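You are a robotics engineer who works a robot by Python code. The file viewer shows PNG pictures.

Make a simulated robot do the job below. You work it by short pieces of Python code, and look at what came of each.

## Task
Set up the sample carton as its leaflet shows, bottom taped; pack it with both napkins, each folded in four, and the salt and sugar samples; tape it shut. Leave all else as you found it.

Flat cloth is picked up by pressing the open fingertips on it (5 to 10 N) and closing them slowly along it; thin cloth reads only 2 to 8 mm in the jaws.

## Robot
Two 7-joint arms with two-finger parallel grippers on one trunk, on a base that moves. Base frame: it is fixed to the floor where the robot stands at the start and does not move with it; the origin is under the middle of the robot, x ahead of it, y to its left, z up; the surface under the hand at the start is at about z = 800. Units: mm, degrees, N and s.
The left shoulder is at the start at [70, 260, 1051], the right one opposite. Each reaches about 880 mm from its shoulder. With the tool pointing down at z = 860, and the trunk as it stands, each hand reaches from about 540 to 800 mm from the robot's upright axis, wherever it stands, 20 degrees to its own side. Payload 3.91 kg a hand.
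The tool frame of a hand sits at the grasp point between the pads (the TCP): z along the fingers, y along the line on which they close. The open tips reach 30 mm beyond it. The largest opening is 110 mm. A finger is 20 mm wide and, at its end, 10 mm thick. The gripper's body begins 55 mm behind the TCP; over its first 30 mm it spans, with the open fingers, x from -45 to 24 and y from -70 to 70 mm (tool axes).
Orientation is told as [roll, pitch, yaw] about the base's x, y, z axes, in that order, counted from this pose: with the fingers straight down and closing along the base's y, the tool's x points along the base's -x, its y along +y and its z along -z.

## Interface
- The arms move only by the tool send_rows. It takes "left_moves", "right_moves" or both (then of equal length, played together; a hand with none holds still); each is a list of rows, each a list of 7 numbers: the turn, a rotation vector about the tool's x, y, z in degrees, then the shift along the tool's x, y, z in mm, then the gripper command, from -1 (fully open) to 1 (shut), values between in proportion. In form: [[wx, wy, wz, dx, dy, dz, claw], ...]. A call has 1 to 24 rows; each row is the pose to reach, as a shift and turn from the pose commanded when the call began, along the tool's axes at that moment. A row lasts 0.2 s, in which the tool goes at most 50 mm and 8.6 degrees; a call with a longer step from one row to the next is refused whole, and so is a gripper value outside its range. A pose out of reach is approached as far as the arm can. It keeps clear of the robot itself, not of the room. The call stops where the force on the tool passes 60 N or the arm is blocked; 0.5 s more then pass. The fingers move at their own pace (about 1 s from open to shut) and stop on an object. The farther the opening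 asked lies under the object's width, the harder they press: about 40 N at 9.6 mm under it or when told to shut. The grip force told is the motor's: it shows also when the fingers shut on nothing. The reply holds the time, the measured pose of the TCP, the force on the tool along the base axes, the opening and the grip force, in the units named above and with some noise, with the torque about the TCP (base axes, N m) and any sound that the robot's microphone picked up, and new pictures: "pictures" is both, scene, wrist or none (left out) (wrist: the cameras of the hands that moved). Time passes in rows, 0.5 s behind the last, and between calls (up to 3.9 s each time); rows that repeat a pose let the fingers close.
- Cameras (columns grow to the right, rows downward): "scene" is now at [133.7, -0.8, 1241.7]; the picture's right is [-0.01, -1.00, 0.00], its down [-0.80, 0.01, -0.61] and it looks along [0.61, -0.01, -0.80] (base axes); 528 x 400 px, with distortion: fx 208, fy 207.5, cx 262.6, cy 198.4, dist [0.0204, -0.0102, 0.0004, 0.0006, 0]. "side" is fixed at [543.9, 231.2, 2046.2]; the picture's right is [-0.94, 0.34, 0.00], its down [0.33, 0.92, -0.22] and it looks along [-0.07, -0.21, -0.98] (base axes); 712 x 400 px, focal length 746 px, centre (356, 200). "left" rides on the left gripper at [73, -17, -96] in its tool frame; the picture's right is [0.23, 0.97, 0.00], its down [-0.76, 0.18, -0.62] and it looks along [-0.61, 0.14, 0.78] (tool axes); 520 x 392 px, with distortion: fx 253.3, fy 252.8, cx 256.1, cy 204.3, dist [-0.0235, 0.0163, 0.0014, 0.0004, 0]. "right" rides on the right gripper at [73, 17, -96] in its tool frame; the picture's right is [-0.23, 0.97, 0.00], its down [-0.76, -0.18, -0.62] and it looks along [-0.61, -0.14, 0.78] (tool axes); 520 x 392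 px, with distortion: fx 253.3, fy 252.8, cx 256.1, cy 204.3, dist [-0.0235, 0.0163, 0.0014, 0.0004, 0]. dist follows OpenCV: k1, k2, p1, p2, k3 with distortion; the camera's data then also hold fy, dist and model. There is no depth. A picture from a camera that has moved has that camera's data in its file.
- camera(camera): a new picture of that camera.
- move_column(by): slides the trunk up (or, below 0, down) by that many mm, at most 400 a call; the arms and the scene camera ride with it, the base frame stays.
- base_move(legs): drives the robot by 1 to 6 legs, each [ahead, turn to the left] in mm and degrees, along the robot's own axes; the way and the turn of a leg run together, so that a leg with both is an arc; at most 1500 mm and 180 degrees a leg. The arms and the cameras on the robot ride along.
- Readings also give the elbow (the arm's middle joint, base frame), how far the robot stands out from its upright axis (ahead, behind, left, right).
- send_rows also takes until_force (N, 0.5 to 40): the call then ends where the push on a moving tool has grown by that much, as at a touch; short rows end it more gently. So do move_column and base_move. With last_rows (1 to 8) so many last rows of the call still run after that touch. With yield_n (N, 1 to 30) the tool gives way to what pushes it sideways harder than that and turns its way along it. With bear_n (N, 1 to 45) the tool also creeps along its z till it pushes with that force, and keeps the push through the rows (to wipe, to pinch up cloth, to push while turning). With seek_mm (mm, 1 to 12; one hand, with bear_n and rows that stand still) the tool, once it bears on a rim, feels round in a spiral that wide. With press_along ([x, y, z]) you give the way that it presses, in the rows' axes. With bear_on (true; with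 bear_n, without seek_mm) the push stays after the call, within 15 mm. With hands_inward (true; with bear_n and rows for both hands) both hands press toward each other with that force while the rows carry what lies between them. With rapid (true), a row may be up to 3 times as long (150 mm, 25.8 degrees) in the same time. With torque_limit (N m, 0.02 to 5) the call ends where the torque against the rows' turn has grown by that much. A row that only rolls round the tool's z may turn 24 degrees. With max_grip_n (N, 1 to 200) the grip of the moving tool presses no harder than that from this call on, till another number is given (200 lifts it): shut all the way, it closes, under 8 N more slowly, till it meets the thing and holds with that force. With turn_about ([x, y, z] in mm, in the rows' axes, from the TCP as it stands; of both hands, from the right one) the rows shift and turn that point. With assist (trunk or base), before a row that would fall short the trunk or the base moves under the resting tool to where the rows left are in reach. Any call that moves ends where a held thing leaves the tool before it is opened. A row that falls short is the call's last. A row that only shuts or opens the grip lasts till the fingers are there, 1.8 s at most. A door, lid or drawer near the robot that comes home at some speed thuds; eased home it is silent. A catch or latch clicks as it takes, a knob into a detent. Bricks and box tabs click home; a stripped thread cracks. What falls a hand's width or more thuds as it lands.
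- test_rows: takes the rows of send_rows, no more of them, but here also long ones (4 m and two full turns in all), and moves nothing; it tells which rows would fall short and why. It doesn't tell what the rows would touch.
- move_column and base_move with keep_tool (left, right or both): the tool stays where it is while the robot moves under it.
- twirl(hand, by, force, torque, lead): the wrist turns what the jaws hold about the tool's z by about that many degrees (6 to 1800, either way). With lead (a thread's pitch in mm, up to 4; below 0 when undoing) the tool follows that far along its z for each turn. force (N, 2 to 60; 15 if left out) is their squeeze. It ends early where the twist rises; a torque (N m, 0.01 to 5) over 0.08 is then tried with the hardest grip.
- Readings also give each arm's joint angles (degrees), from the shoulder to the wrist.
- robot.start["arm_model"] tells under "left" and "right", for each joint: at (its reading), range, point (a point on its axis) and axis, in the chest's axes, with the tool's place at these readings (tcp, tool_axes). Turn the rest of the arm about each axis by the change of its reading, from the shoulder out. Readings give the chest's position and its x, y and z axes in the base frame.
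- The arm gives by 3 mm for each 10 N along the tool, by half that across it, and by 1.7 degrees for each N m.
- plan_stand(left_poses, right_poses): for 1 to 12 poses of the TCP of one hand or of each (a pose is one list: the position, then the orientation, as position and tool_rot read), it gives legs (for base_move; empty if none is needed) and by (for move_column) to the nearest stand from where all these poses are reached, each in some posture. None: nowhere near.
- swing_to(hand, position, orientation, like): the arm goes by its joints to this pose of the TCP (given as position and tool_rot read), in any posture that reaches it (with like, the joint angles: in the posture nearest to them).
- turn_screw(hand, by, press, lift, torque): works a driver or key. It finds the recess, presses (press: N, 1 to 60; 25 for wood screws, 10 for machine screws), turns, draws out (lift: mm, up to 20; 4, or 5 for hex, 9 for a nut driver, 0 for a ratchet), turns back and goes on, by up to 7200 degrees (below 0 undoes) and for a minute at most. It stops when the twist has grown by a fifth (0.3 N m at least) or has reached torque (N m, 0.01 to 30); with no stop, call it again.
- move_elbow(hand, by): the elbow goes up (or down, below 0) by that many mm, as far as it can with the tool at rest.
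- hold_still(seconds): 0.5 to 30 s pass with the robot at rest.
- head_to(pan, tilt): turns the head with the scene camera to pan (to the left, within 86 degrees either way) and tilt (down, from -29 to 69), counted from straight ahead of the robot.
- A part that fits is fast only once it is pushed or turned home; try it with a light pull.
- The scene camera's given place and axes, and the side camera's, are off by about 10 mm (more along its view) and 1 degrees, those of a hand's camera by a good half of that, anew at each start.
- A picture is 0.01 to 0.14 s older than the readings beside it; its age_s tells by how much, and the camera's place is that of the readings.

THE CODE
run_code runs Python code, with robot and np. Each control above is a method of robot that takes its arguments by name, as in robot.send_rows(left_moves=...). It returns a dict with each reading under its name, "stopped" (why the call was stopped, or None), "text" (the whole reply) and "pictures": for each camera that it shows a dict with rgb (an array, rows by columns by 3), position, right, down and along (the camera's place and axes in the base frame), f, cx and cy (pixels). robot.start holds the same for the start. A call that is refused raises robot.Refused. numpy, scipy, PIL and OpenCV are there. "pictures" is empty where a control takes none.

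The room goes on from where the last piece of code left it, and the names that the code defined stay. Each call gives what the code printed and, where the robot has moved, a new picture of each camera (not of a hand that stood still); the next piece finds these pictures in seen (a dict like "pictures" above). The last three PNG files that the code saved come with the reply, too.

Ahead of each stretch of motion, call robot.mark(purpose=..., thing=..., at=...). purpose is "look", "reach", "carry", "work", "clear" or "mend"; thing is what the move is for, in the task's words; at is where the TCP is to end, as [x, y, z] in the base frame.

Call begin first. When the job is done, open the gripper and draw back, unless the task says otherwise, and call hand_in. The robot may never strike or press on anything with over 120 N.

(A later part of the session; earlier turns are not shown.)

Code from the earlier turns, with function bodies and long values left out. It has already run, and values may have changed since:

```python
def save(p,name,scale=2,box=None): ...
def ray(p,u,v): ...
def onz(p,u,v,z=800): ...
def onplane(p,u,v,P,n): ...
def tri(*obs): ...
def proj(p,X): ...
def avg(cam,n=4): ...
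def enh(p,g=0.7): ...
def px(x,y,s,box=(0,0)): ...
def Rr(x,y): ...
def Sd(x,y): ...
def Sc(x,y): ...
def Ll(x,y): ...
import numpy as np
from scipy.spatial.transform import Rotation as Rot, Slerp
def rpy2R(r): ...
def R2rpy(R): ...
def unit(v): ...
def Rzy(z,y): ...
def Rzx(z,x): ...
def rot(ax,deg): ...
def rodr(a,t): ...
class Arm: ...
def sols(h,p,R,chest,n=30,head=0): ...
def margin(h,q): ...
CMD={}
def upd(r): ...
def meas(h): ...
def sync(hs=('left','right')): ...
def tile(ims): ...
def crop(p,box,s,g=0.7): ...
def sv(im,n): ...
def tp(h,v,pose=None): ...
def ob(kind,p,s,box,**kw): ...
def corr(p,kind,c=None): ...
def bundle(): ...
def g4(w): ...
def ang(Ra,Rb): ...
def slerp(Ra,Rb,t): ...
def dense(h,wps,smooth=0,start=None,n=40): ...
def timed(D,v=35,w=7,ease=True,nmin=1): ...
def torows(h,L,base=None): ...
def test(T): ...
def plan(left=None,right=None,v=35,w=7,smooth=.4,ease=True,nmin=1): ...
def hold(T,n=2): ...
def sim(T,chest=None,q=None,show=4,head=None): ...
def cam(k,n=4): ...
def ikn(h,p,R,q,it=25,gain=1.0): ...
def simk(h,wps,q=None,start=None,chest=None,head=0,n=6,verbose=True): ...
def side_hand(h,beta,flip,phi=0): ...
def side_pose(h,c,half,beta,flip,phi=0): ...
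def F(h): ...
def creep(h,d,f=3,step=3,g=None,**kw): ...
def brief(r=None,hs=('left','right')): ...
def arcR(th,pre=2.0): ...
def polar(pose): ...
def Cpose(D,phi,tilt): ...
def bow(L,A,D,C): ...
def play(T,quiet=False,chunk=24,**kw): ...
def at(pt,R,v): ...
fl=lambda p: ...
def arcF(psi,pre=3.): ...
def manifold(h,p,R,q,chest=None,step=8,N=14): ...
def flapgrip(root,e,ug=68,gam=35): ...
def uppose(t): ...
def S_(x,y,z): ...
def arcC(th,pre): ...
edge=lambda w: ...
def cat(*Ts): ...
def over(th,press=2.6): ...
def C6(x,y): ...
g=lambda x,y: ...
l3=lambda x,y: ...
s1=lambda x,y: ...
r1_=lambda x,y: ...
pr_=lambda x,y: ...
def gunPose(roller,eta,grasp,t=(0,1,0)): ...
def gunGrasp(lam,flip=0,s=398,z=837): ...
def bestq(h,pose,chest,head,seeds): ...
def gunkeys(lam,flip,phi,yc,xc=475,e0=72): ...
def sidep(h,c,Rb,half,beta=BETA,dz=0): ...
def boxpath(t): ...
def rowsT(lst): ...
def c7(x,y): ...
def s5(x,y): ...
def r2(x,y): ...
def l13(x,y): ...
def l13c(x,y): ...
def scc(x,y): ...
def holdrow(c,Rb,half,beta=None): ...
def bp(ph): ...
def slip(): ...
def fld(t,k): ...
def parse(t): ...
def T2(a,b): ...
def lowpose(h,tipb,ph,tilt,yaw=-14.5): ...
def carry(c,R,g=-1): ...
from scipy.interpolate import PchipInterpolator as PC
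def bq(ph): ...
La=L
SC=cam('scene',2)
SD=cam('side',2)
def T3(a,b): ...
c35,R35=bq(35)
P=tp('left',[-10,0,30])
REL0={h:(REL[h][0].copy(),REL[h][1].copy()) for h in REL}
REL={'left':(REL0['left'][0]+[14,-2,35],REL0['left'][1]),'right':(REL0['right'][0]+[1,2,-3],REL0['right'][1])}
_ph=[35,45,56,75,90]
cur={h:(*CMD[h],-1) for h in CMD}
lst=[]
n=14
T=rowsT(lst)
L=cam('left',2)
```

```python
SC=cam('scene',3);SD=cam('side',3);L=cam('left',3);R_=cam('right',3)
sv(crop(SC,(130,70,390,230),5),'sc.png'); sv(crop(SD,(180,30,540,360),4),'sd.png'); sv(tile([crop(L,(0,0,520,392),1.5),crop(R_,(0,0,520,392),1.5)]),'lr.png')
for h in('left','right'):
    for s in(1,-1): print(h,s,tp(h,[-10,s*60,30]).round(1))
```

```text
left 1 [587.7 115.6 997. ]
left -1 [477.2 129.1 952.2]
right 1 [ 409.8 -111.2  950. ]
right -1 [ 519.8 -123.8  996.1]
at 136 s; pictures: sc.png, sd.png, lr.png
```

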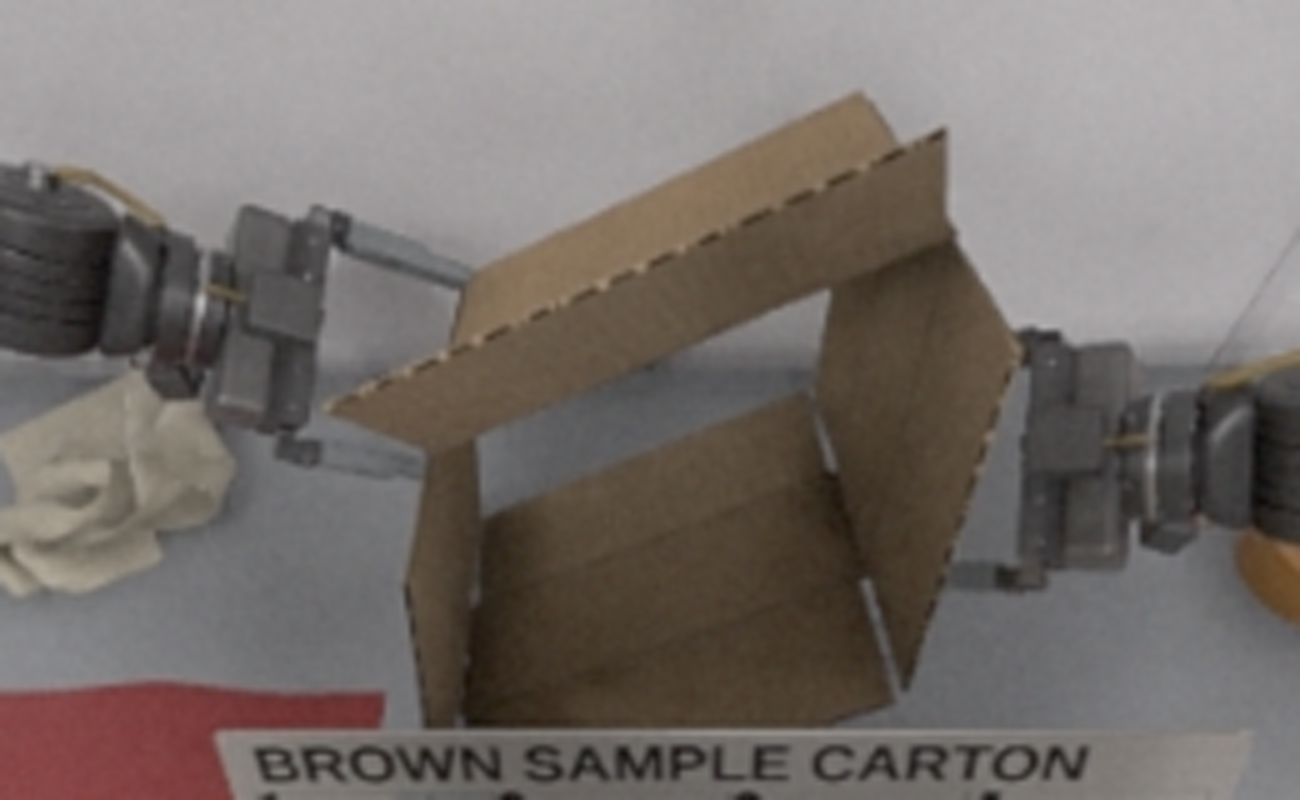

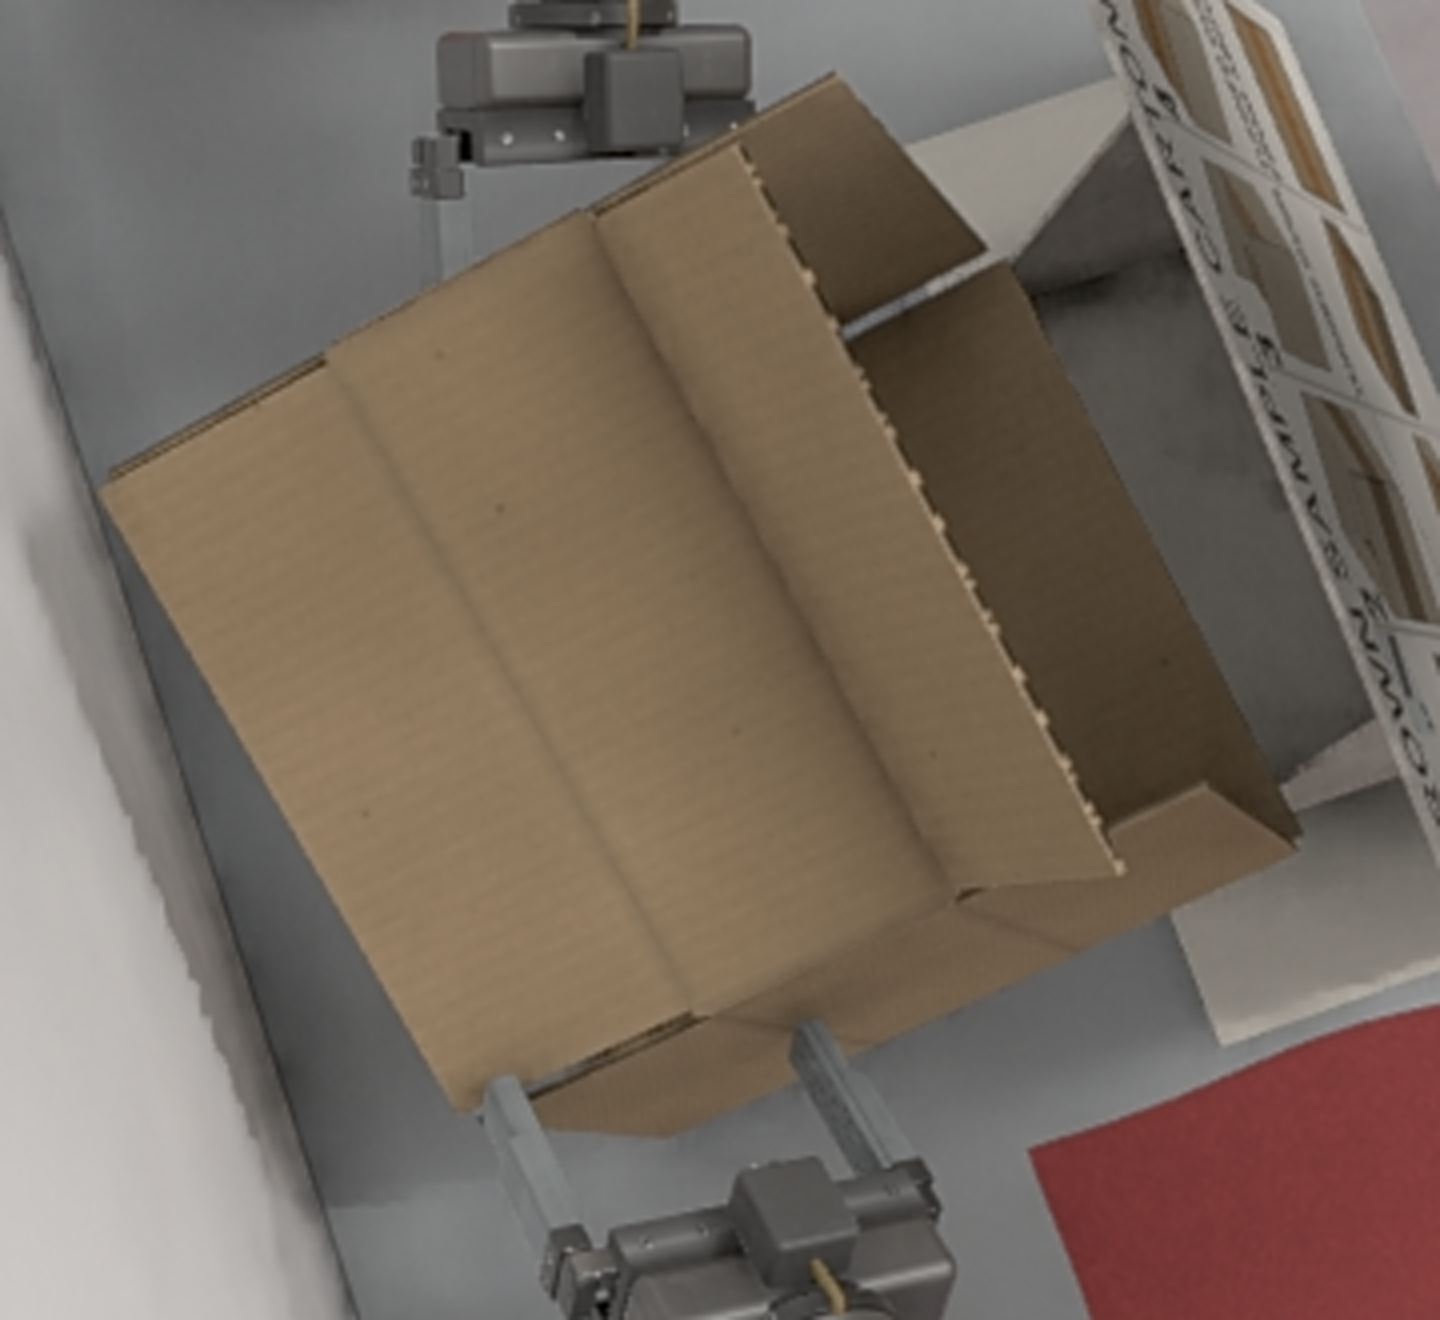

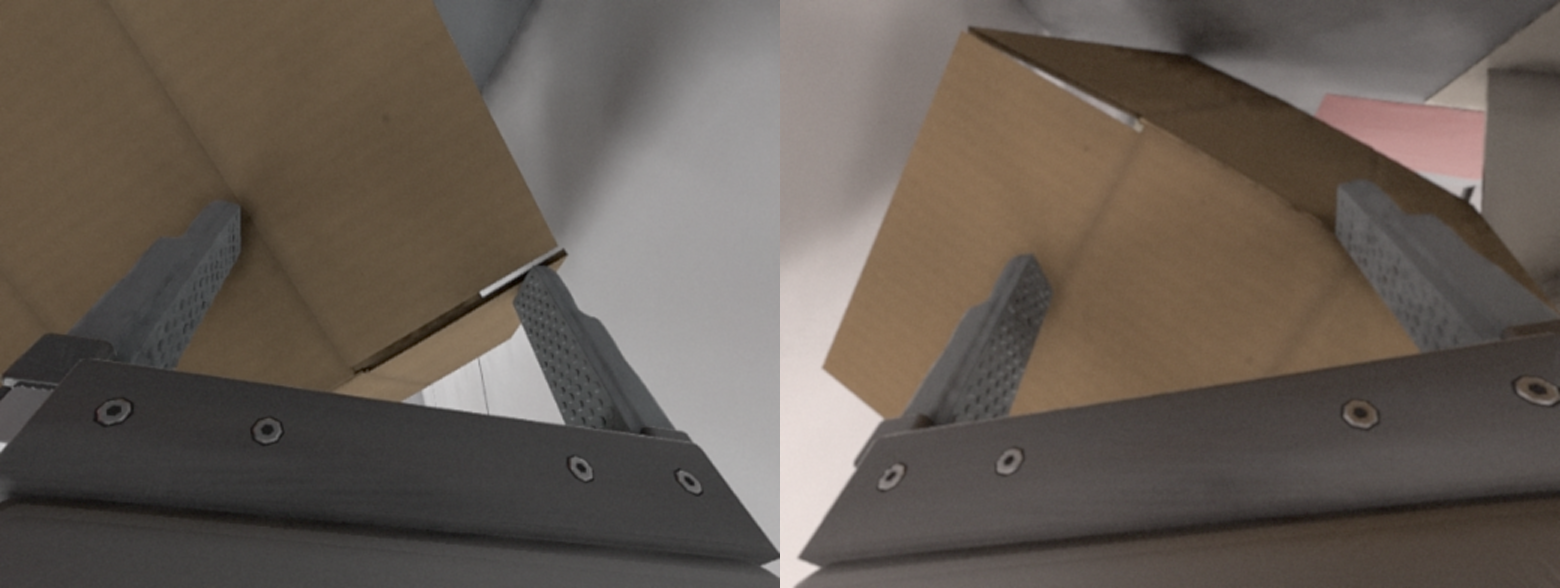

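```python
def T3(a,b): return tri((SC,*px(*a,5,(130,70))),(SD,*px(*b,4,(180,30))))
P={}
for n,a,b in[('flap tip L',(327,408),(1123,872)),('flap tip R',(946,127),(739,145)),('far top L',(468,280),(458,1112)),('far top R',(860,91),(100,490)),('short L near top',(406,588),(1204,783)),('short R near top',(1022,352),(836,72)),('near crease top L',(425,452),(958,897)),('near crease top R',(950,225),(592,214)),('short R near bot',(906,689),(987,248)),('long bot near R',(894,702),(1008,260))]:
    X,e=T3(a,b); print(n,X,e); P[n]=X
print('far bot R',tri((SC,*px(812,391,5,(130,70))),(R_,*px(968-780,28,1.5))))
print('far bot L',tri((SC,*px(482,519,5,(130,70))),(R_,*px(1188-780,54,1.5))))
ax=P['far top R']-P['near crease top R']; ax/=np.linalg.norm(ax); print('axis',ax,np.degrees(np.arcsin(-ax[2])),np.degrees(np.arctan2(ax[1],ax[0])))
u=P['far top L']-P['far top R']; v=P['short R near top']-P['short R near bot']; print(u,v,np.degrees(np.arccos(u@v/np.linalg.norm(u)/np.linalg.norm(v))))
```

```text
flap tip L [ 380.9  135.5 1128.8] [1.4, 1.4]
flap tip R [ 423.4  -96.  1219. ] [0.6, 0.6]
far top L [607.4 121.9 973.8] [1.7, 1.7]
far top R [ 650.3 -111.6 1067. ] [0.3, 0.3]
short L near top [ 332.8  111.7 1068.2] [0.4, 0.4]
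short R near top [ 377.3 -132.  1160.6] [0.3, 0.3]
near crease top L [ 421.1  117.  1046. ] [0.1, 0.1]
near crease top R [ 464.8 -121.2 1140. ] [0.4, 0.4]
short R near bot [ 316.5 -116.7  989.5] [0.2, 0.2]
long bot near R [ 310.4 -110.4  987.5] [0.4, 0.4]
far bot R (array([581.6, -99.8, 892.4]), [0.7, 0.7])
far bot L (array([540.2, 139.4, 801. ]), [0.5, 0.5])
axis [ 0.9  0.  -0.4] 21.455077961624138 2.9625294834888702
[-42.9 233.5 -93.2] [ 60.8 -15.3 171.1] 118.43129089029125
at 136 s; pictures: none, as the robot has not moved
```

```python
nrm=lambda v:np.array(v,float)/np.linalg.norm(v)
C1=np.array([540.2,139.4,801.])
a_=nrm((P['far top R']-P['near crease top R'])+(P['far top L']-P['near crease top L'])+(np.array([581.6,-99.8,892.4])-P['long bot near R']))
u_=(P['far top L']-P['far top R'])+(C1-np.array([581.6,-99.8,892.4]))+(P['near crease top L']-P['near crease top R']); u_=nrm(u_-a_*(a_@u_)); n_=np.cross(a_,u_)
RT=np.stack([a_,u_,n_],1)
loc=lambda X:RT.T@(np.array(X)-C1)
for k,X in P.items(): print(k,loc(X).round(1))
PADc=np.array([-10,55,30.]); UPc=np.array([-10,-60,30.])
print('R pad corner',loc(tp('right',PADc)).round(1),'other',loc(tp('right',[10,55,30])).round(1),'root',loc(tp('right',[-10,55,-20])).round(1),'upper',loc(tp('right',UPc)).round(1))
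print('L lower',loc(tp('left',[-10,-60,30])).round(1),'upper',loc(tp('left',[-10,55,30])).round(1))
sync()
# step 1: right lower finger 32 mm under the bottom wall, upper tip onto the right wall
from scipy.optimize import least_squares
m_=nrm(np.cross(a_,P['short R near top']-P['short R near bot'])); pw=P['short R near top']+2.5*m_
p0,R0=CMD['right']; S1=tp('right',PADc)+32*u_-6*a_-1*n_
def res(w):
    R=Rot.from_rotvec(w).as_matrix()@R0; p=S1-R@PADc
    return [*(w*3),(p+R@UPc-pw)@m_]
w=least_squares(res,np.zeros(3)).x; R1=Rot.from_rotvec(w).as_matrix()@R0; p1=S1-R1@PADc
print('rot',np.degrees(w).round(1),p1.round(1),'upper',loc(p1+R1@UPc).round(1),'root',loc(p1+R1@[-10,55,-20]).round(1))
for psi in(0,-4,-8,-12):
    RT2=rot([0,0,1],psi)@rot([0,1,0],37); print(psi,np.degrees(Rot.from_matrix(RT2@RT.T).as_rotvec()).round(1))
```

```text
flap tip L [-263.9  -94.   233.1]
flap tip R [-264.2 -346.   232.9]
far top L [  1.8 -89.4 163.4]
far top R [   0.8 -344.4  165.1]
short L near top [-288.6  -86.   156.5]
short R near top [-288.2 -350.3  154. ]
near crease top L [-198.   -88.1  166.5]
near crease top R [-198.7 -347.9  167.4]
short R near bot [-284.7 -264.7   -6.8]
long bot near R [-289.5 -257.1   -8. ]
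R pad corner [-179.8 -263.3   -7.2] other [-169.1 -267.6  -23.6] root [-201.9 -308.    -9.9] upper [ -96.9 -308.1   58.7]
L lower [-112.3  -52.9  107.4] upper [-28.6 -98.1 172.1]
rot [  4.5   1.  -10.6] [ 440.7 -129.1  963.6] upper [-105.8 -294.9   44.6] root [-213.7 -272.1  -15.1]
0 [ 19.5  16.7 -13. ]
-4 [ 20.1  16.  -17. ]
-8 [ 20.7  15.4 -20.9]
-12 [ 21.2  14.7 -24.8]
at 136 s; pictures: none, as the robot has not moved
```

```python
HULL=np.array([[x,y,z] for x,ys,zs in[(10,(-65,65),(30,-55)),(-10,(-65,65),(30,-55)),(24,(-70,70),(-55,-85)),(-45,(-70,70),(-55,-130)),(-75,(-25,25),(-55,-130)),(98,(-35,35),(-80,-115)),(45,(-45,45),(-190,)),(-45,(-45,45),(-190,))] for y in ys for z in zs],float)
def hull(p,R): return np.array(p)+HULL@R.T
def ext(p,R): H=hull(p,R); return H.min(0).round(),H.max(0).round()
RT2=rot([0,0,1],-2)@rot([1,0,0],1.5)@rot([0,1,0],37); W=Rot.from_matrix(RT2@RT.T).as_rotvec()
def about(pose,k): M=Rot.from_rotvec(W*k).as_matrix(); return C1+M@(pose[0]-C1),M@pose[1]
pl=(CMD['left'][0]+[0,-2,0],CMD['left'][1])
T1=plan(left=[(*pl,-1)],right=[(p1,R1,-1)],v=6,w=2.5)
lst=[{'left':(*about(pl,k),-1),'right':(*about((p1,R1),k),-1)} for k in np.r_[0.03,np.linspace(0.09,.97,12),1]]
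T2_=rowsT(lst); TT=cat(T1,T2_); q=sim(TT,show=4)
for h in TT: print(h,ext(*TT[h][-1][:2]),TT[h][-1][0].round())
for k in(0,.5,1):
    M=Rot.from_rotvec(W*k).as_matrix(); print(k,[(n,(C1+M@(P[n]-C1)).round().tolist()) for n in('far top R','far top L','flap tip L','flap tip R','long bot near R')])
print(test(TT))
```

```text
l 0 0.0 [80, 49, -106, 101, -18, 19, 37] el [ 337.  525. 1224.] j5 [ 482.  365. 1132.] j6 [ 511.  312. 1084.]
l 4 0.0 [80, 49, -106, 101, -18, 19, 37] el [ 337.  524. 1223.] j5 [ 482.  364. 1132.] j6 [ 511.  311. 1084.]
l 8 0.0 [81, 46, -106, 100, -20, 20, 38] el [ 349.  513. 1229.] j5 [ 494.  353. 1141.] j6 [ 523.  302. 1090.]
l 12 0.0 [86, 38, -109, 92, -29, 26, 41] el [ 386.  468. 1249.] j5 [ 535.  309. 1166.] j6 [ 562.  266. 1107.]
l 16 0.0 [90, 28, -112, 81, -36, 34, 41] el [ 418.  411. 1266.] j5 [ 573.  257. 1181.] j6 [ 600.  226. 1116.]
l 20 0.1 [91, 18, -116, 71, -41, 42, 40] el [ 439.  352. 1275.] j5 [ 600.  208. 1186.] j6 [ 629.  189. 1117.]
left worst 0.1
r 0 0.1 [72, 57, -110, 120, -1, 0, 37] el [ 286. -561. 1199.] j5 [ 380. -376. 1090.] j6 [ 403. -310. 1058.]
r 4 0.0 [65, 56, -110, 123, 7, -9, 35] el [ 279. -558. 1172.] j5 [ 348. -363. 1062.] j6 [ 370. -292. 1039.]
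r 8 0.1 [61, 56, -110, 124, 13, -11, 35] el [ 272. -557. 1156.] j5 [ 331. -361. 1043.] j6 [ 356. -289. 1024.]
r 12 0.2 [54, 56, -109, 121, 20, -7, 38] el [ 255. -557. 1133.] j5 [ 307. -367. 1007.] j6 [ 339. -298.  991.]
r 16 0.2 [47, 55, -109, 118, 28, -4, 41] el [ 240. -554. 1109.] j5 [ 281. -367.  973.] j6 [ 318. -301.  958.]
r 20 0.0 [42, 53, -109, 116, 34, -2, 45] el [ 227. -547. 1087.] j5 [ 257. -363.  946.] j6 [ 299. -299.  932.]
right worst 0.2
left (array([508.,  28., 940.]), array([ 685.,  240., 1145.])) [578.  80. 969.]
right (array([ 255., -331.,  811.]), array([476., -83., 994.])) [ 405. -146.  893.]
0 [('far top R', [650.0, -112.0, 1067.0]), ('far top L', [607.0, 122.0, 974.0]), ('flap tip L', [381.0, 136.0, 1129.0]), ('flap tip R', [423.0, -96.0, 1219.0]), ('long bot near R', [310.0, -110.0, 988.0])]
0.5 [('far top R', [648.0, -169.0, 999.0]), ('far top L', [626.0, 81.0, 956.0]), ('flap tip L', [426.0, 91.0, 1144.0]), ('flap tip R', [447.0, -157.0, 1185.0]), ('long bot near R', [304.0, -114.0, 974.0])]
1 [('far top R', [628.0, -212.0, 923.0]), ('far top L', [637.0, 43.0, 928.0]), ('flap tip L', [466.0, 39.0, 1143.0]), ('flap tip R', [457.0, -213.0, 1137.0]), ('long bot near R', [295.0, -114.0, 962.0])]
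TEST 21 rows: every row is in reach
{'stopped': None, 'text': 'every row is in reach', 'every row is in reach': '', 'pictures': {}}
at 136 s; pictures: scene, side
```

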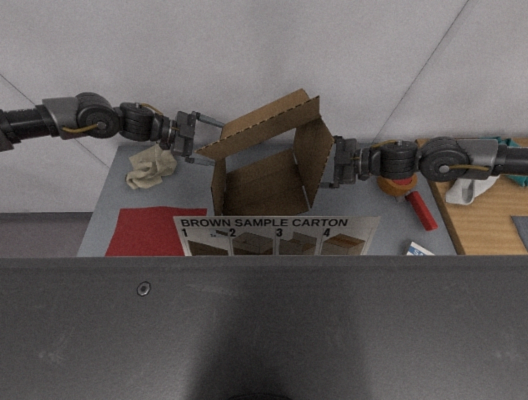

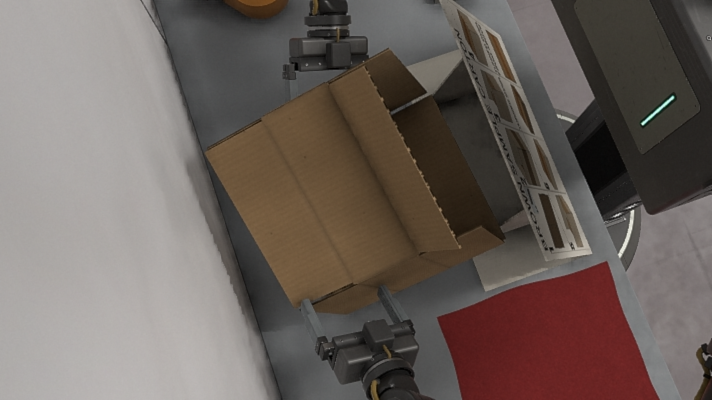

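```python
RT2=rot([0,0,1],-2)@rot([1,0,0],1.5)@rot([0,1,0],39); W=Rot.from_matrix(RT2@RT.T).as_rotvec()
LT=np.array([-10,-60,30.])
def lpose(k):
    p,R=about(pl,k); tip=p+R@LT; R2=rot([0,1,0],-4*k)@rot([1,0,0],6*k)@pl[1]; return tip-R2@LT,R2
def rpose(k):
    p,R=about((p1,R1),k); S=p+R@PADc; U=p+R@UPc; M=rot(nrm(U-S),-11*k); return S+M@(p-S),M@R
ks=np.r_[0.03,np.linspace(0.09,.97,12),1]
lst=[{'left':(*lpose(k),-1),'right':(*rpose(k),-1)} for k in ks]
TT=cat(T1,rowsT(lst)); q=sim(TT,show=7)
for k in(0,.5,1):
    M=Rot.from_rotvec(W*k).as_matrix(); lc=lambda X:((M@RT).T@(X-C1)).round(1)
    print(k,'L',ext(*lpose(k)),'upper',lc(tp('left',[-10,55,30],lpose(k))),'R',ext(*rpose(k)),'root',lc(tp('right',[-10,55,-20],rpose(k))))
```

```text
l 0 0.0 [80, 49, -106, 101, -18, 19, 37] el [ 337.  525. 1224.] j5 [ 482.  365. 1132.] j6 [ 511.  312. 1084.]
l 7 0.0 [80, 48, -106, 101, -18, 19, 37] el [ 339.  522. 1224.] j5 [ 483.  362. 1133.] j6 [ 512.  309. 1085.]
l 14 0.0 [82, 44, -106, 99, -20, 15, 38] el [ 362.  498. 1232.] j5 [ 503.  331. 1149.] j6 [ 530.  278. 1100.]
l 20 0.0 [83, 39, -106, 97, -21, 12, 39] el [ 379.  476. 1236.] j5 [ 515.  303. 1155.] j6 [ 542.  250. 1105.]
left worst 0.1
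r 0 0.1 [72, 57, -110, 120, -1, 0, 37] el [ 286. -561. 1199.] j5 [ 380. -376. 1090.] j6 [ 403. -310. 1058.]
r 7 0.0 [63, 56, -110, 124, 11, -12, 35] el [ 276. -556. 1161.] j5 [ 336. -358. 1051.] j6 [ 358. -286. 1032.]
r 14 0.1 [56, 56, -110, 123, 17, -14, 44] el [ 258. -558. 1139.] j5 [ 307. -363. 1019.] j6 [ 333. -292. 1001.]
r 20 0.0 [51, 56, -110, 123, 20, -15, 53] el [ 247. -557. 1122.] j5 [ 286. -363.  998.] j6 [ 314. -292.  980.]
right worst 0.1
0 L (array([437., 113., 935.]), array([ 600.,  340., 1135.])) upper [ -28.7 -100.   171.3] R (array([ 312., -321.,  896.]), array([ 513.,  -80., 1088.])) root [-213.7 -272.1  -15.1]
0.5 L (array([455.,  89., 940.]), array([ 620.,  314., 1149.])) upper [-44.2 -86.  193.8] R (array([ 294., -331.,  869.]), array([ 499.,  -84., 1054.])) root [-215.8 -271.2  -10.9]
1 L (array([469.,  63., 937.]), array([ 638.,  284., 1154.])) upper [-62.9 -67.2 209.7] R (array([ 264., -331.,  843.]), array([ 480.,  -84., 1026.])) root [-217.5 -269.9   -6.6]
at 136 s; pictures: none, as the robot has not moved
```

```python
robot.mark(purpose='mend',thing='sample carton',at=fl(p1))
r=play(T1,until_force=6)
SC=cam('scene',3);SD=cam('side',3);L=cam('left',3);R_=cam('right',3)
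sv(tile([crop(L,(0,0,520,392),1.5),crop(R_,(0,0,520,392),1.5)]),'lr.png')
```

```text
NOTE ['stops so far: 1, the hardest at 67 N']
stopped: None | clock 139.1
L [532.4, 150.6, 982.9] [35.2, -49.5, -125.3] F [1.4, 1.7, 0.0] M [0.06, 0.06, -0.18] w 110.1 0.1 q [80, 49, -106, 102, -18, 19, 37]
R [439.9, -128.8, 963.0] [-43.0, -59.4, 110.3] F [0.5, -1.0, -0.7] M [-0.11, 0.07, 0.02] w 109.1 0.0 q [64, 55, -111, 124, 11, -12, 35]
at 139 s; pictures: scene, right, side, lr.png
```

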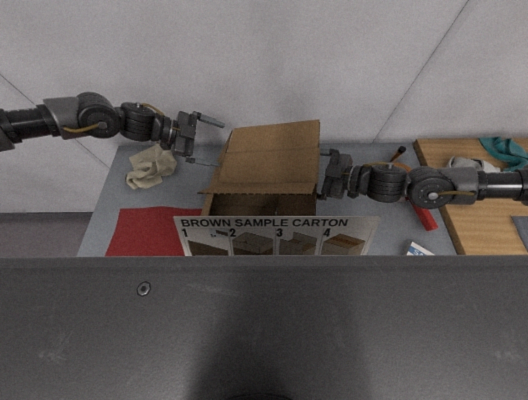

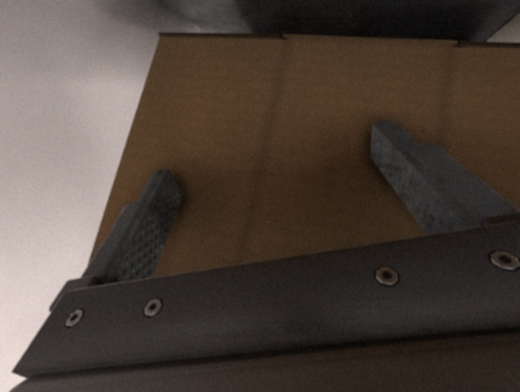

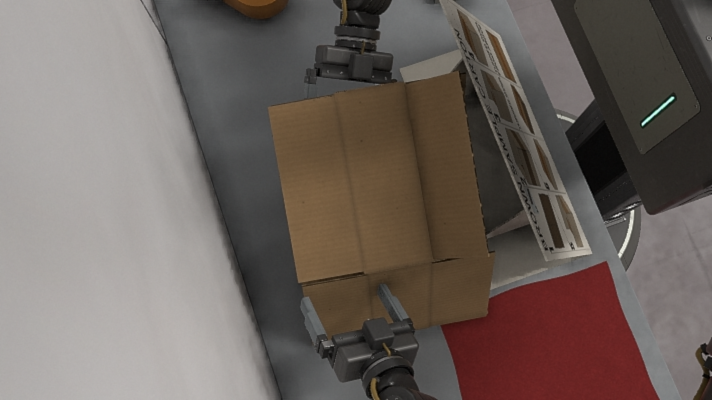

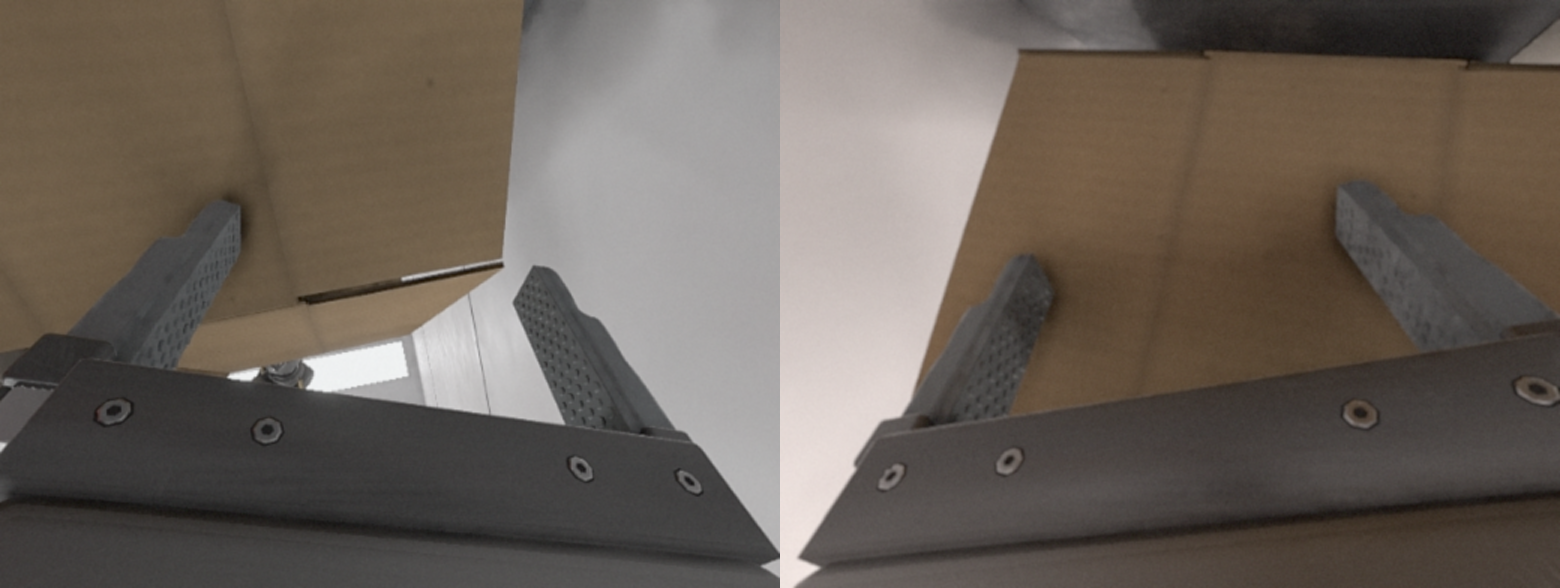

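```python
sv(crop(SC,(130,70,390,230),5),'sc.png'); sv(crop(SD,(220,30,580,360),4),'sd.png')
for h in('left','right'):
    for s in(1,-1): print(h,s,tp(h,[-10,s*60,30]).round(1))
```

```text
left 1 [587.2 113.2 997. ]
left -1 [476.8 127.  952.1]
right 1 [397.4 -81.4 939.6]
right -1 [ 504.1 -117.   981.3]
at 139 s; pictures: sc.png, sd.png
```

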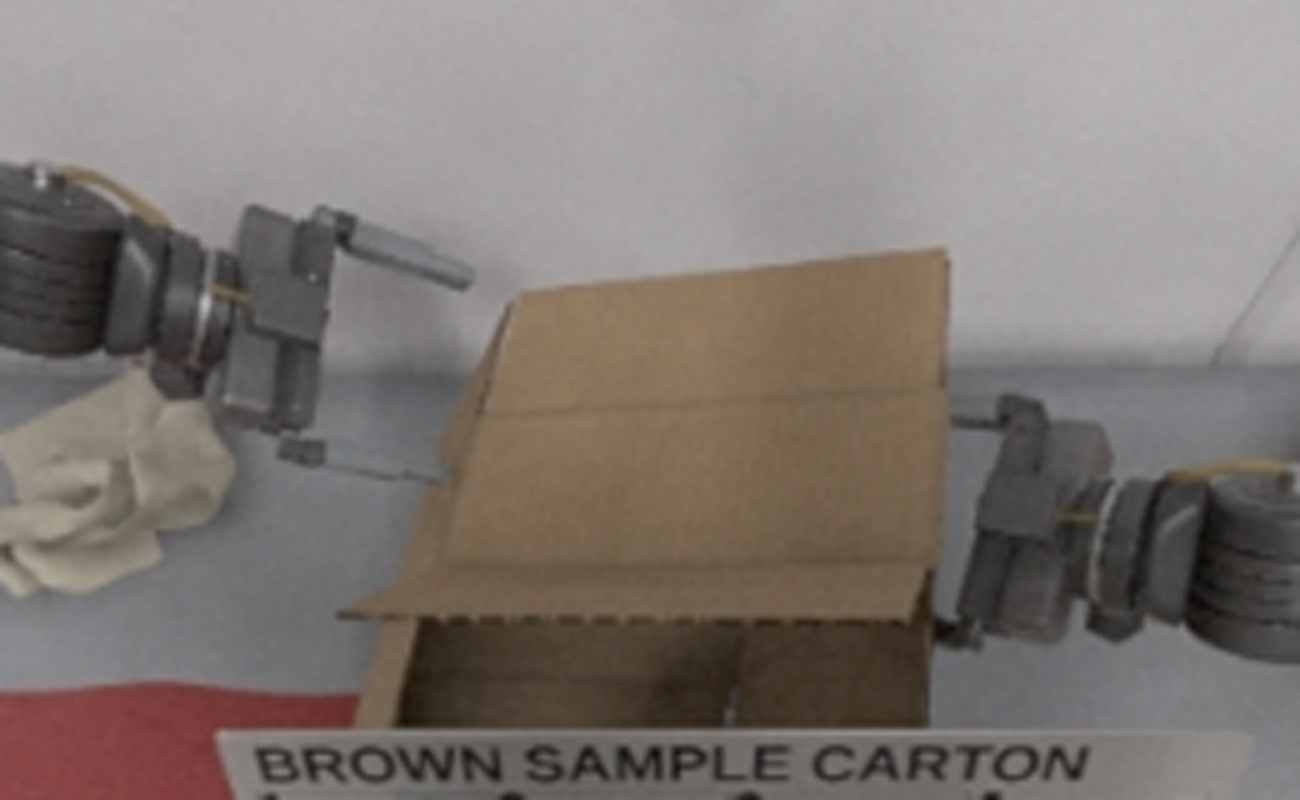

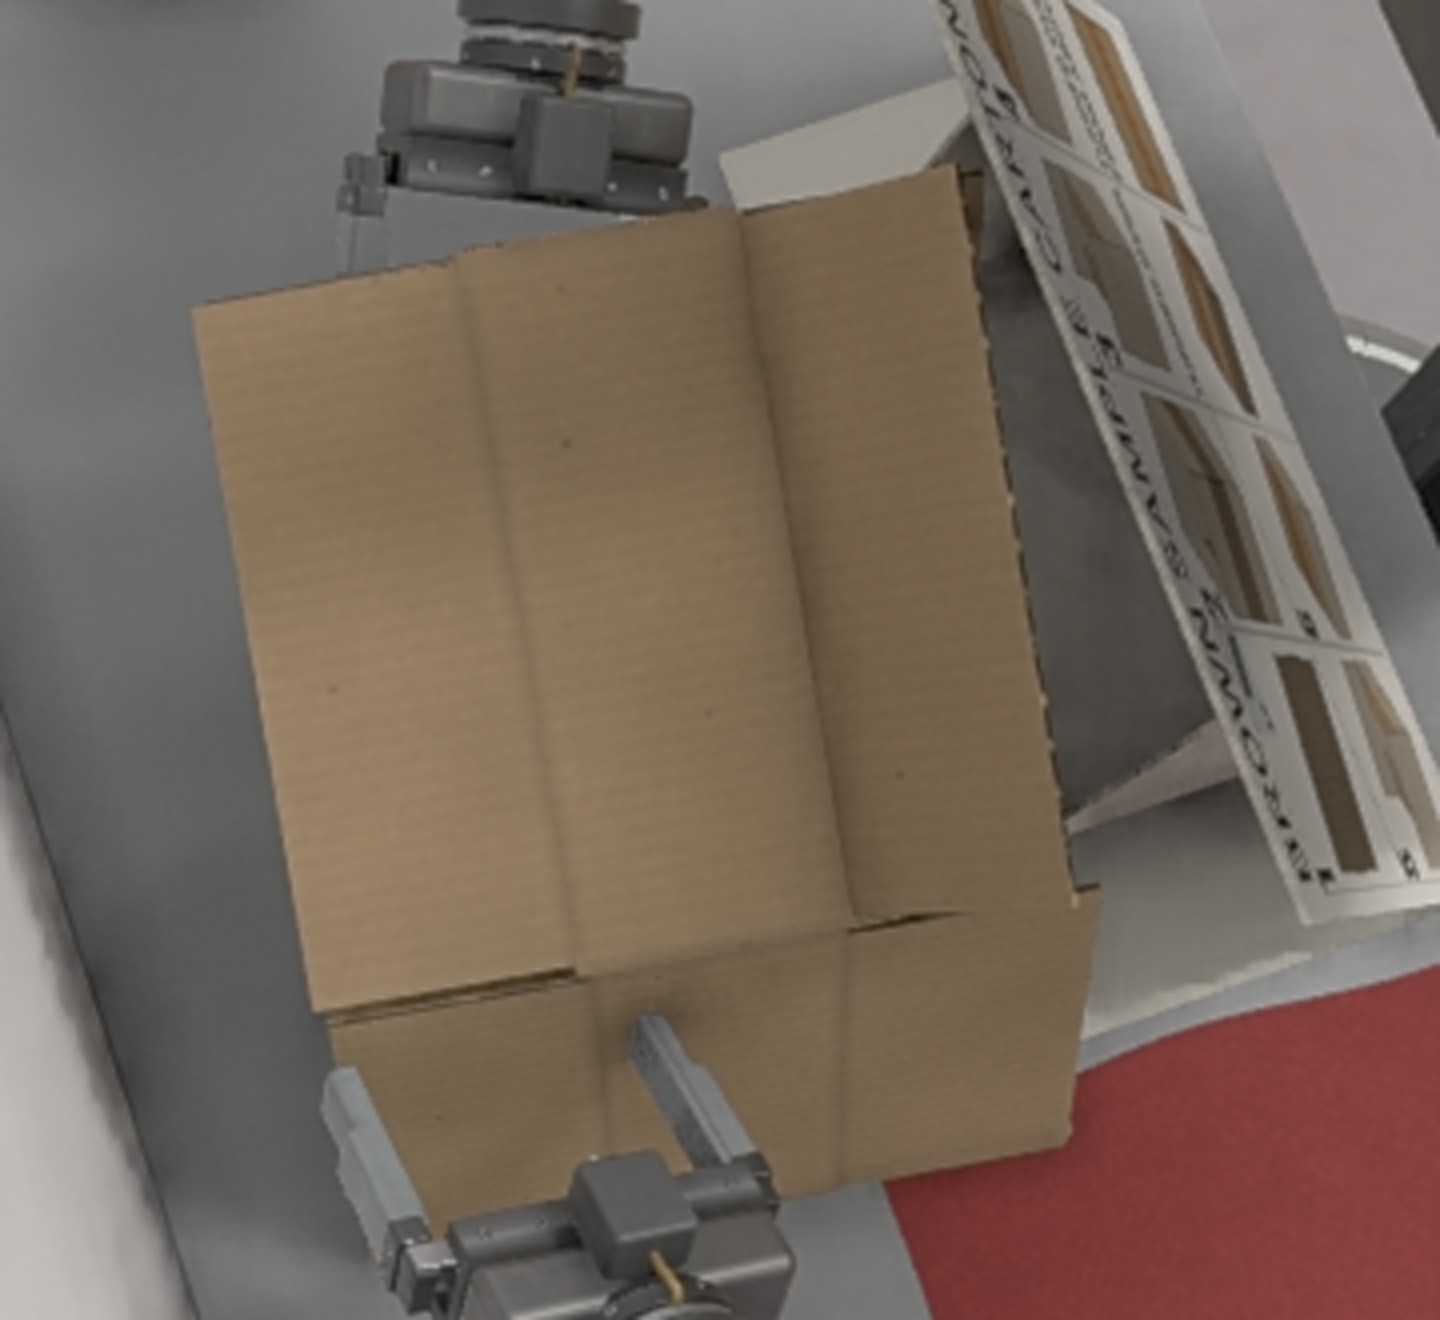

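```python
def T3(a,b): return tri((SC,*px(*a,5,(130,70))),(SD,*px(*b,4,(220,30))))
P={}
for n,a,b in[('tipL',(338,615),(1077,908)),('tipR',(910,620),(954,163)),('farL',(518,293),(313,1011)),('farR',(946,248),(192,308)),('rootL',(430,562),(848,931)),('rootR',(934,568),(742,212))]:
    X,e=T3(a,b); print(n,X,e); P[n]=X
print('near bot L',onz(SD,*px(1068,1143,4,(220,30)),803).round(1),'far bot L',onz(SC,*px(440,450,5,(130,70)),801).round(1))
a_=nrm(P['farL']-P['rootL']+P['farR']-P['rootR']); u_=nrm(P['rootL']-P['rootR']); f_=nrm(P['tipL']-P['rootL']+P['tipR']-P['rootR'])
print(a_,u_,f_,np.degrees(np.arccos(-a_@f_)),np.degrees(np.arctan2(a_[1],a_[0])),np.degrees(np.arcsin(u_[2])))
print([round(float(x),3) for x in a_],[round(float(x),3) for x in u_],[round(float(x),3) for x in f_])
```

```text
tipL [ 333.5  150.8 1041.4] [1.3, 1.3]
tipR [ 292.1  -90.7 1111.5] [1.1, 1.1]
farL [590.8  89.5 978.8] [1.0, 1.0]
farR [ 548.5 -151.6 1049. ] [0.5, 0.5]
rootL [399.8 127.  977.4] [0.7, 0.7]
rootR [ 352.3 -121.5 1046. ] [0.8, 0.8]
near bot L [322.9 221.4 803. ] far bot L [604.9 176.7 801. ]
[ 1.  -0.2  0. ] [ 0.2  0.9 -0.3] [-0.7  0.3  0.7] 45.49357511919376 -9.90327148406997 -15.170826574162875
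[0.985, -0.172, 0.011] [0.181, 0.948, -0.262] [-0.669, 0.289, 0.685]
at 139 s; pictures: none, as the robot has not moved
```

```python
def fgrip(root,u,f,s=62,depth=14,gam=88):
    g=np.radians(gam); z=-np.sin(g)*u-np.cos(g)*f; x=np.cos(g)*u-np.sin(g)*f
    return np.array(root,float)+s*f-depth*u,Rzx(z,x)
Ry=rot([0,0,1],-10); u0=Ry@[0,1,0]; f0=Ry@[-np.cos(np.radians(45)),0,np.sin(np.radians(45))]
pg,Rg=fgrip([396,103,966],u0,f0,depth=-72)
sync()
pl,Rl=CMD['left']; pr,Rr=CMD['right']
RR90=rot([0,1,0],90)@side_hand('right',32,1)
Lw=[(pl+[-8,28,16],slerp(Rl,Rg,.15),-1),(pl+[-75,55,35],slerp(Rl,Rg,.6),g4(75)),(pg,Rg,g4(46))]
Rw=[(pr+[0,-32,-4],Rr,-1),(pr+[6,-95,8],slerp(Rr,RR90,.4),-1),([462,-290,1060],RR90,-1)]
T=plan(left=Lw,right=Rw,v=20,w=6); sim(T,show=5); print(pg.round(),ext(pg,Rg))
# later turn, reach check
def tubepose(ph,xr,yr,yaw,clr,hgt=166):
    Rb=rot([0,0,1],yaw)@rot([0,1,0],ph); f=np.radians(ph)
    root=np.array([xr,yr,800+198*np.sin(f)+hgt*np.cos(f)+clr]); return root,Rb
def lgrip(root,Rb,**k): return fgrip(root,Rb[:,1],Rb@[-.707,0,.707],**k)
wps=[(pg,Rg)]+[lgrip(*tubepose(*a)) for a in[(0,396,103,-10,0),(20,450,100,-5,5),(45,470,95,0,5),(70,490,90,0,5),(90,535,85,0,0)]]
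simk('left',wps); print([ext(*w) for w in wps[1:]])
```

```text
l 0 0.1 [80, 50, -106, 102, -17, 20, 36] el [ 333.  529. 1224.] j5 [ 479.  371. 1132.] j6 [ 510.  319. 1084.]
l 5 0.0 [74, 61, -106, 106, -7, 38, 21] el [ 272.  575. 1214.] j5 [ 426.  436. 1104.] j6 [ 465.  383. 1063.]
l 10 0.0 [67, 63, -108, 112, 1, 45, 7] el [ 249.  583. 1192.] j5 [ 371.  432. 1062.] j6 [ 407.  375. 1024.]
l 12 0.1 [65, 63, -109, 114, 3, 46, 4] el [ 247.  583. 1187.] j5 [ 360.  428. 1052.] j6 [ 394.  369. 1015.]
left worst 0.1
r 0 0.1 [64, 56, -111, 124, 11, -11, 35] el [ 275. -559. 1167.] j5 [ 337. -364. 1054.] j6 [ 360. -293. 1033.]
r 5 0.0 [74, 66, -112, 119, -3, 10, 44] el [ 239. -595. 1218.] j5 [ 361. -436. 1097.] j6 [ 392. -377. 1058.]
r 10 0.0 [91, 70, -110, 111, -26, 33, 53] el [ 228. -605. 1271.] j5 [ 411. -479. 1195.] j6 [ 449. -439. 1141.]
r 12 0.0 [94, 69, -110, 108, -32, 39, 53] el [ 231. -604. 1281.] j5 [ 423. -487. 1217.] j6 [ 462. -451. 1161.]
right worst 0.1
[ 365.  182. 1010.] (array([293., 143., 918.]), array([ 476.,  379., 1094.]))
  l 1 err 0 marg 31 [29, 60, -53, 113, -33, 44, -5] el [ 189.  574. 1102.] j5 [ 367.  429. 1057.] j6 [ 393.  369. 1015.]
  l 2 err 0 marg 26 [27, 49, -51, 118, -35, 30, -3] el [ 207.  529. 1050.] j5 [ 363.  354. 1045.] j6 [ 379.  285. 1015.]
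  l 3 err 0 marg 26 [38, 47, -49, 117, -34, 27, 31] el [ 257.  519. 1075.] j5 [ 413.  348. 1113.] j6 [ 436.  278. 1091.]
  l 4 err 0 marg 27 [45, 44, -49, 114, -33, 24, 62] el [ 288.  508. 1093.] j5 [ 442.  341. 1148.] j6 [ 470.  271. 1131.]
  l 5 err 0 marg 32 [50, 41, -54, 102, -34, 30, 82] el [ 315.  487. 1099.] j5 [ 487.  333. 1134.] j6 [ 519.  266. 1110.]
  l 6 err 0 marg 46 [53, 32, -59, 78, -38, 42, 89] el [ 348.  439. 1093.] j5 [ 549.  319. 1085.] j6 [ 583.  261. 1047.]
[(array([278.,  58., 918.]), array([ 461.,  294., 1094.])), (array([344.,  53., 984.]), array([ 504.,  281., 1167.])), (array([ 400.,   51., 1029.]), array([ 540.,  272., 1204.])), (array([ 443.,   46., 1003.]), array([ 601.,  267., 1187.])), (array([487.,  41., 950.]), array([ 663.,  262., 1126.]))]
at 139 s; pictures: none, as the robot has not moved
```

```python
robot.mark(purpose='mend',thing='sample carton',at=fl(pg))
r=play(T)
SC=cam('scene',3);SD=cam('side',3);L=cam('left',3);R_=cam('right',3)
sv(crop(SC,(130,70,390,230),5),'sc.png'); sv(crop(SD,(220,30,580,360),4),'sd.png'); sv(crop(L,(0,0,520,392),2),'l.png')
```

```text
NOTE ['stops so far: 1, the hardest at 67 N']
stopped: None | clock 142.7
L [364.8, 180.5, 1009.4] [88.4, -45.0, 172.8] F [0.9, -0.3, 0.4] M [0.05, 0.02, -0.11] w 45.0 0.0 q [66, 63, -110, 114, 4, 46, 4]
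R [461.3, -289.6, 1060.5] [-0.1, -57.9, 89.8] F [0.5, 0.3, 0.0] M [-0.05, 0.05, 0.02] w 109.1 0.0 q [93, 70, -108, 109, -33, 39, 53]
at 143 s; pictures: scene, right, left, side, sc.png, sd.png, l.png
```

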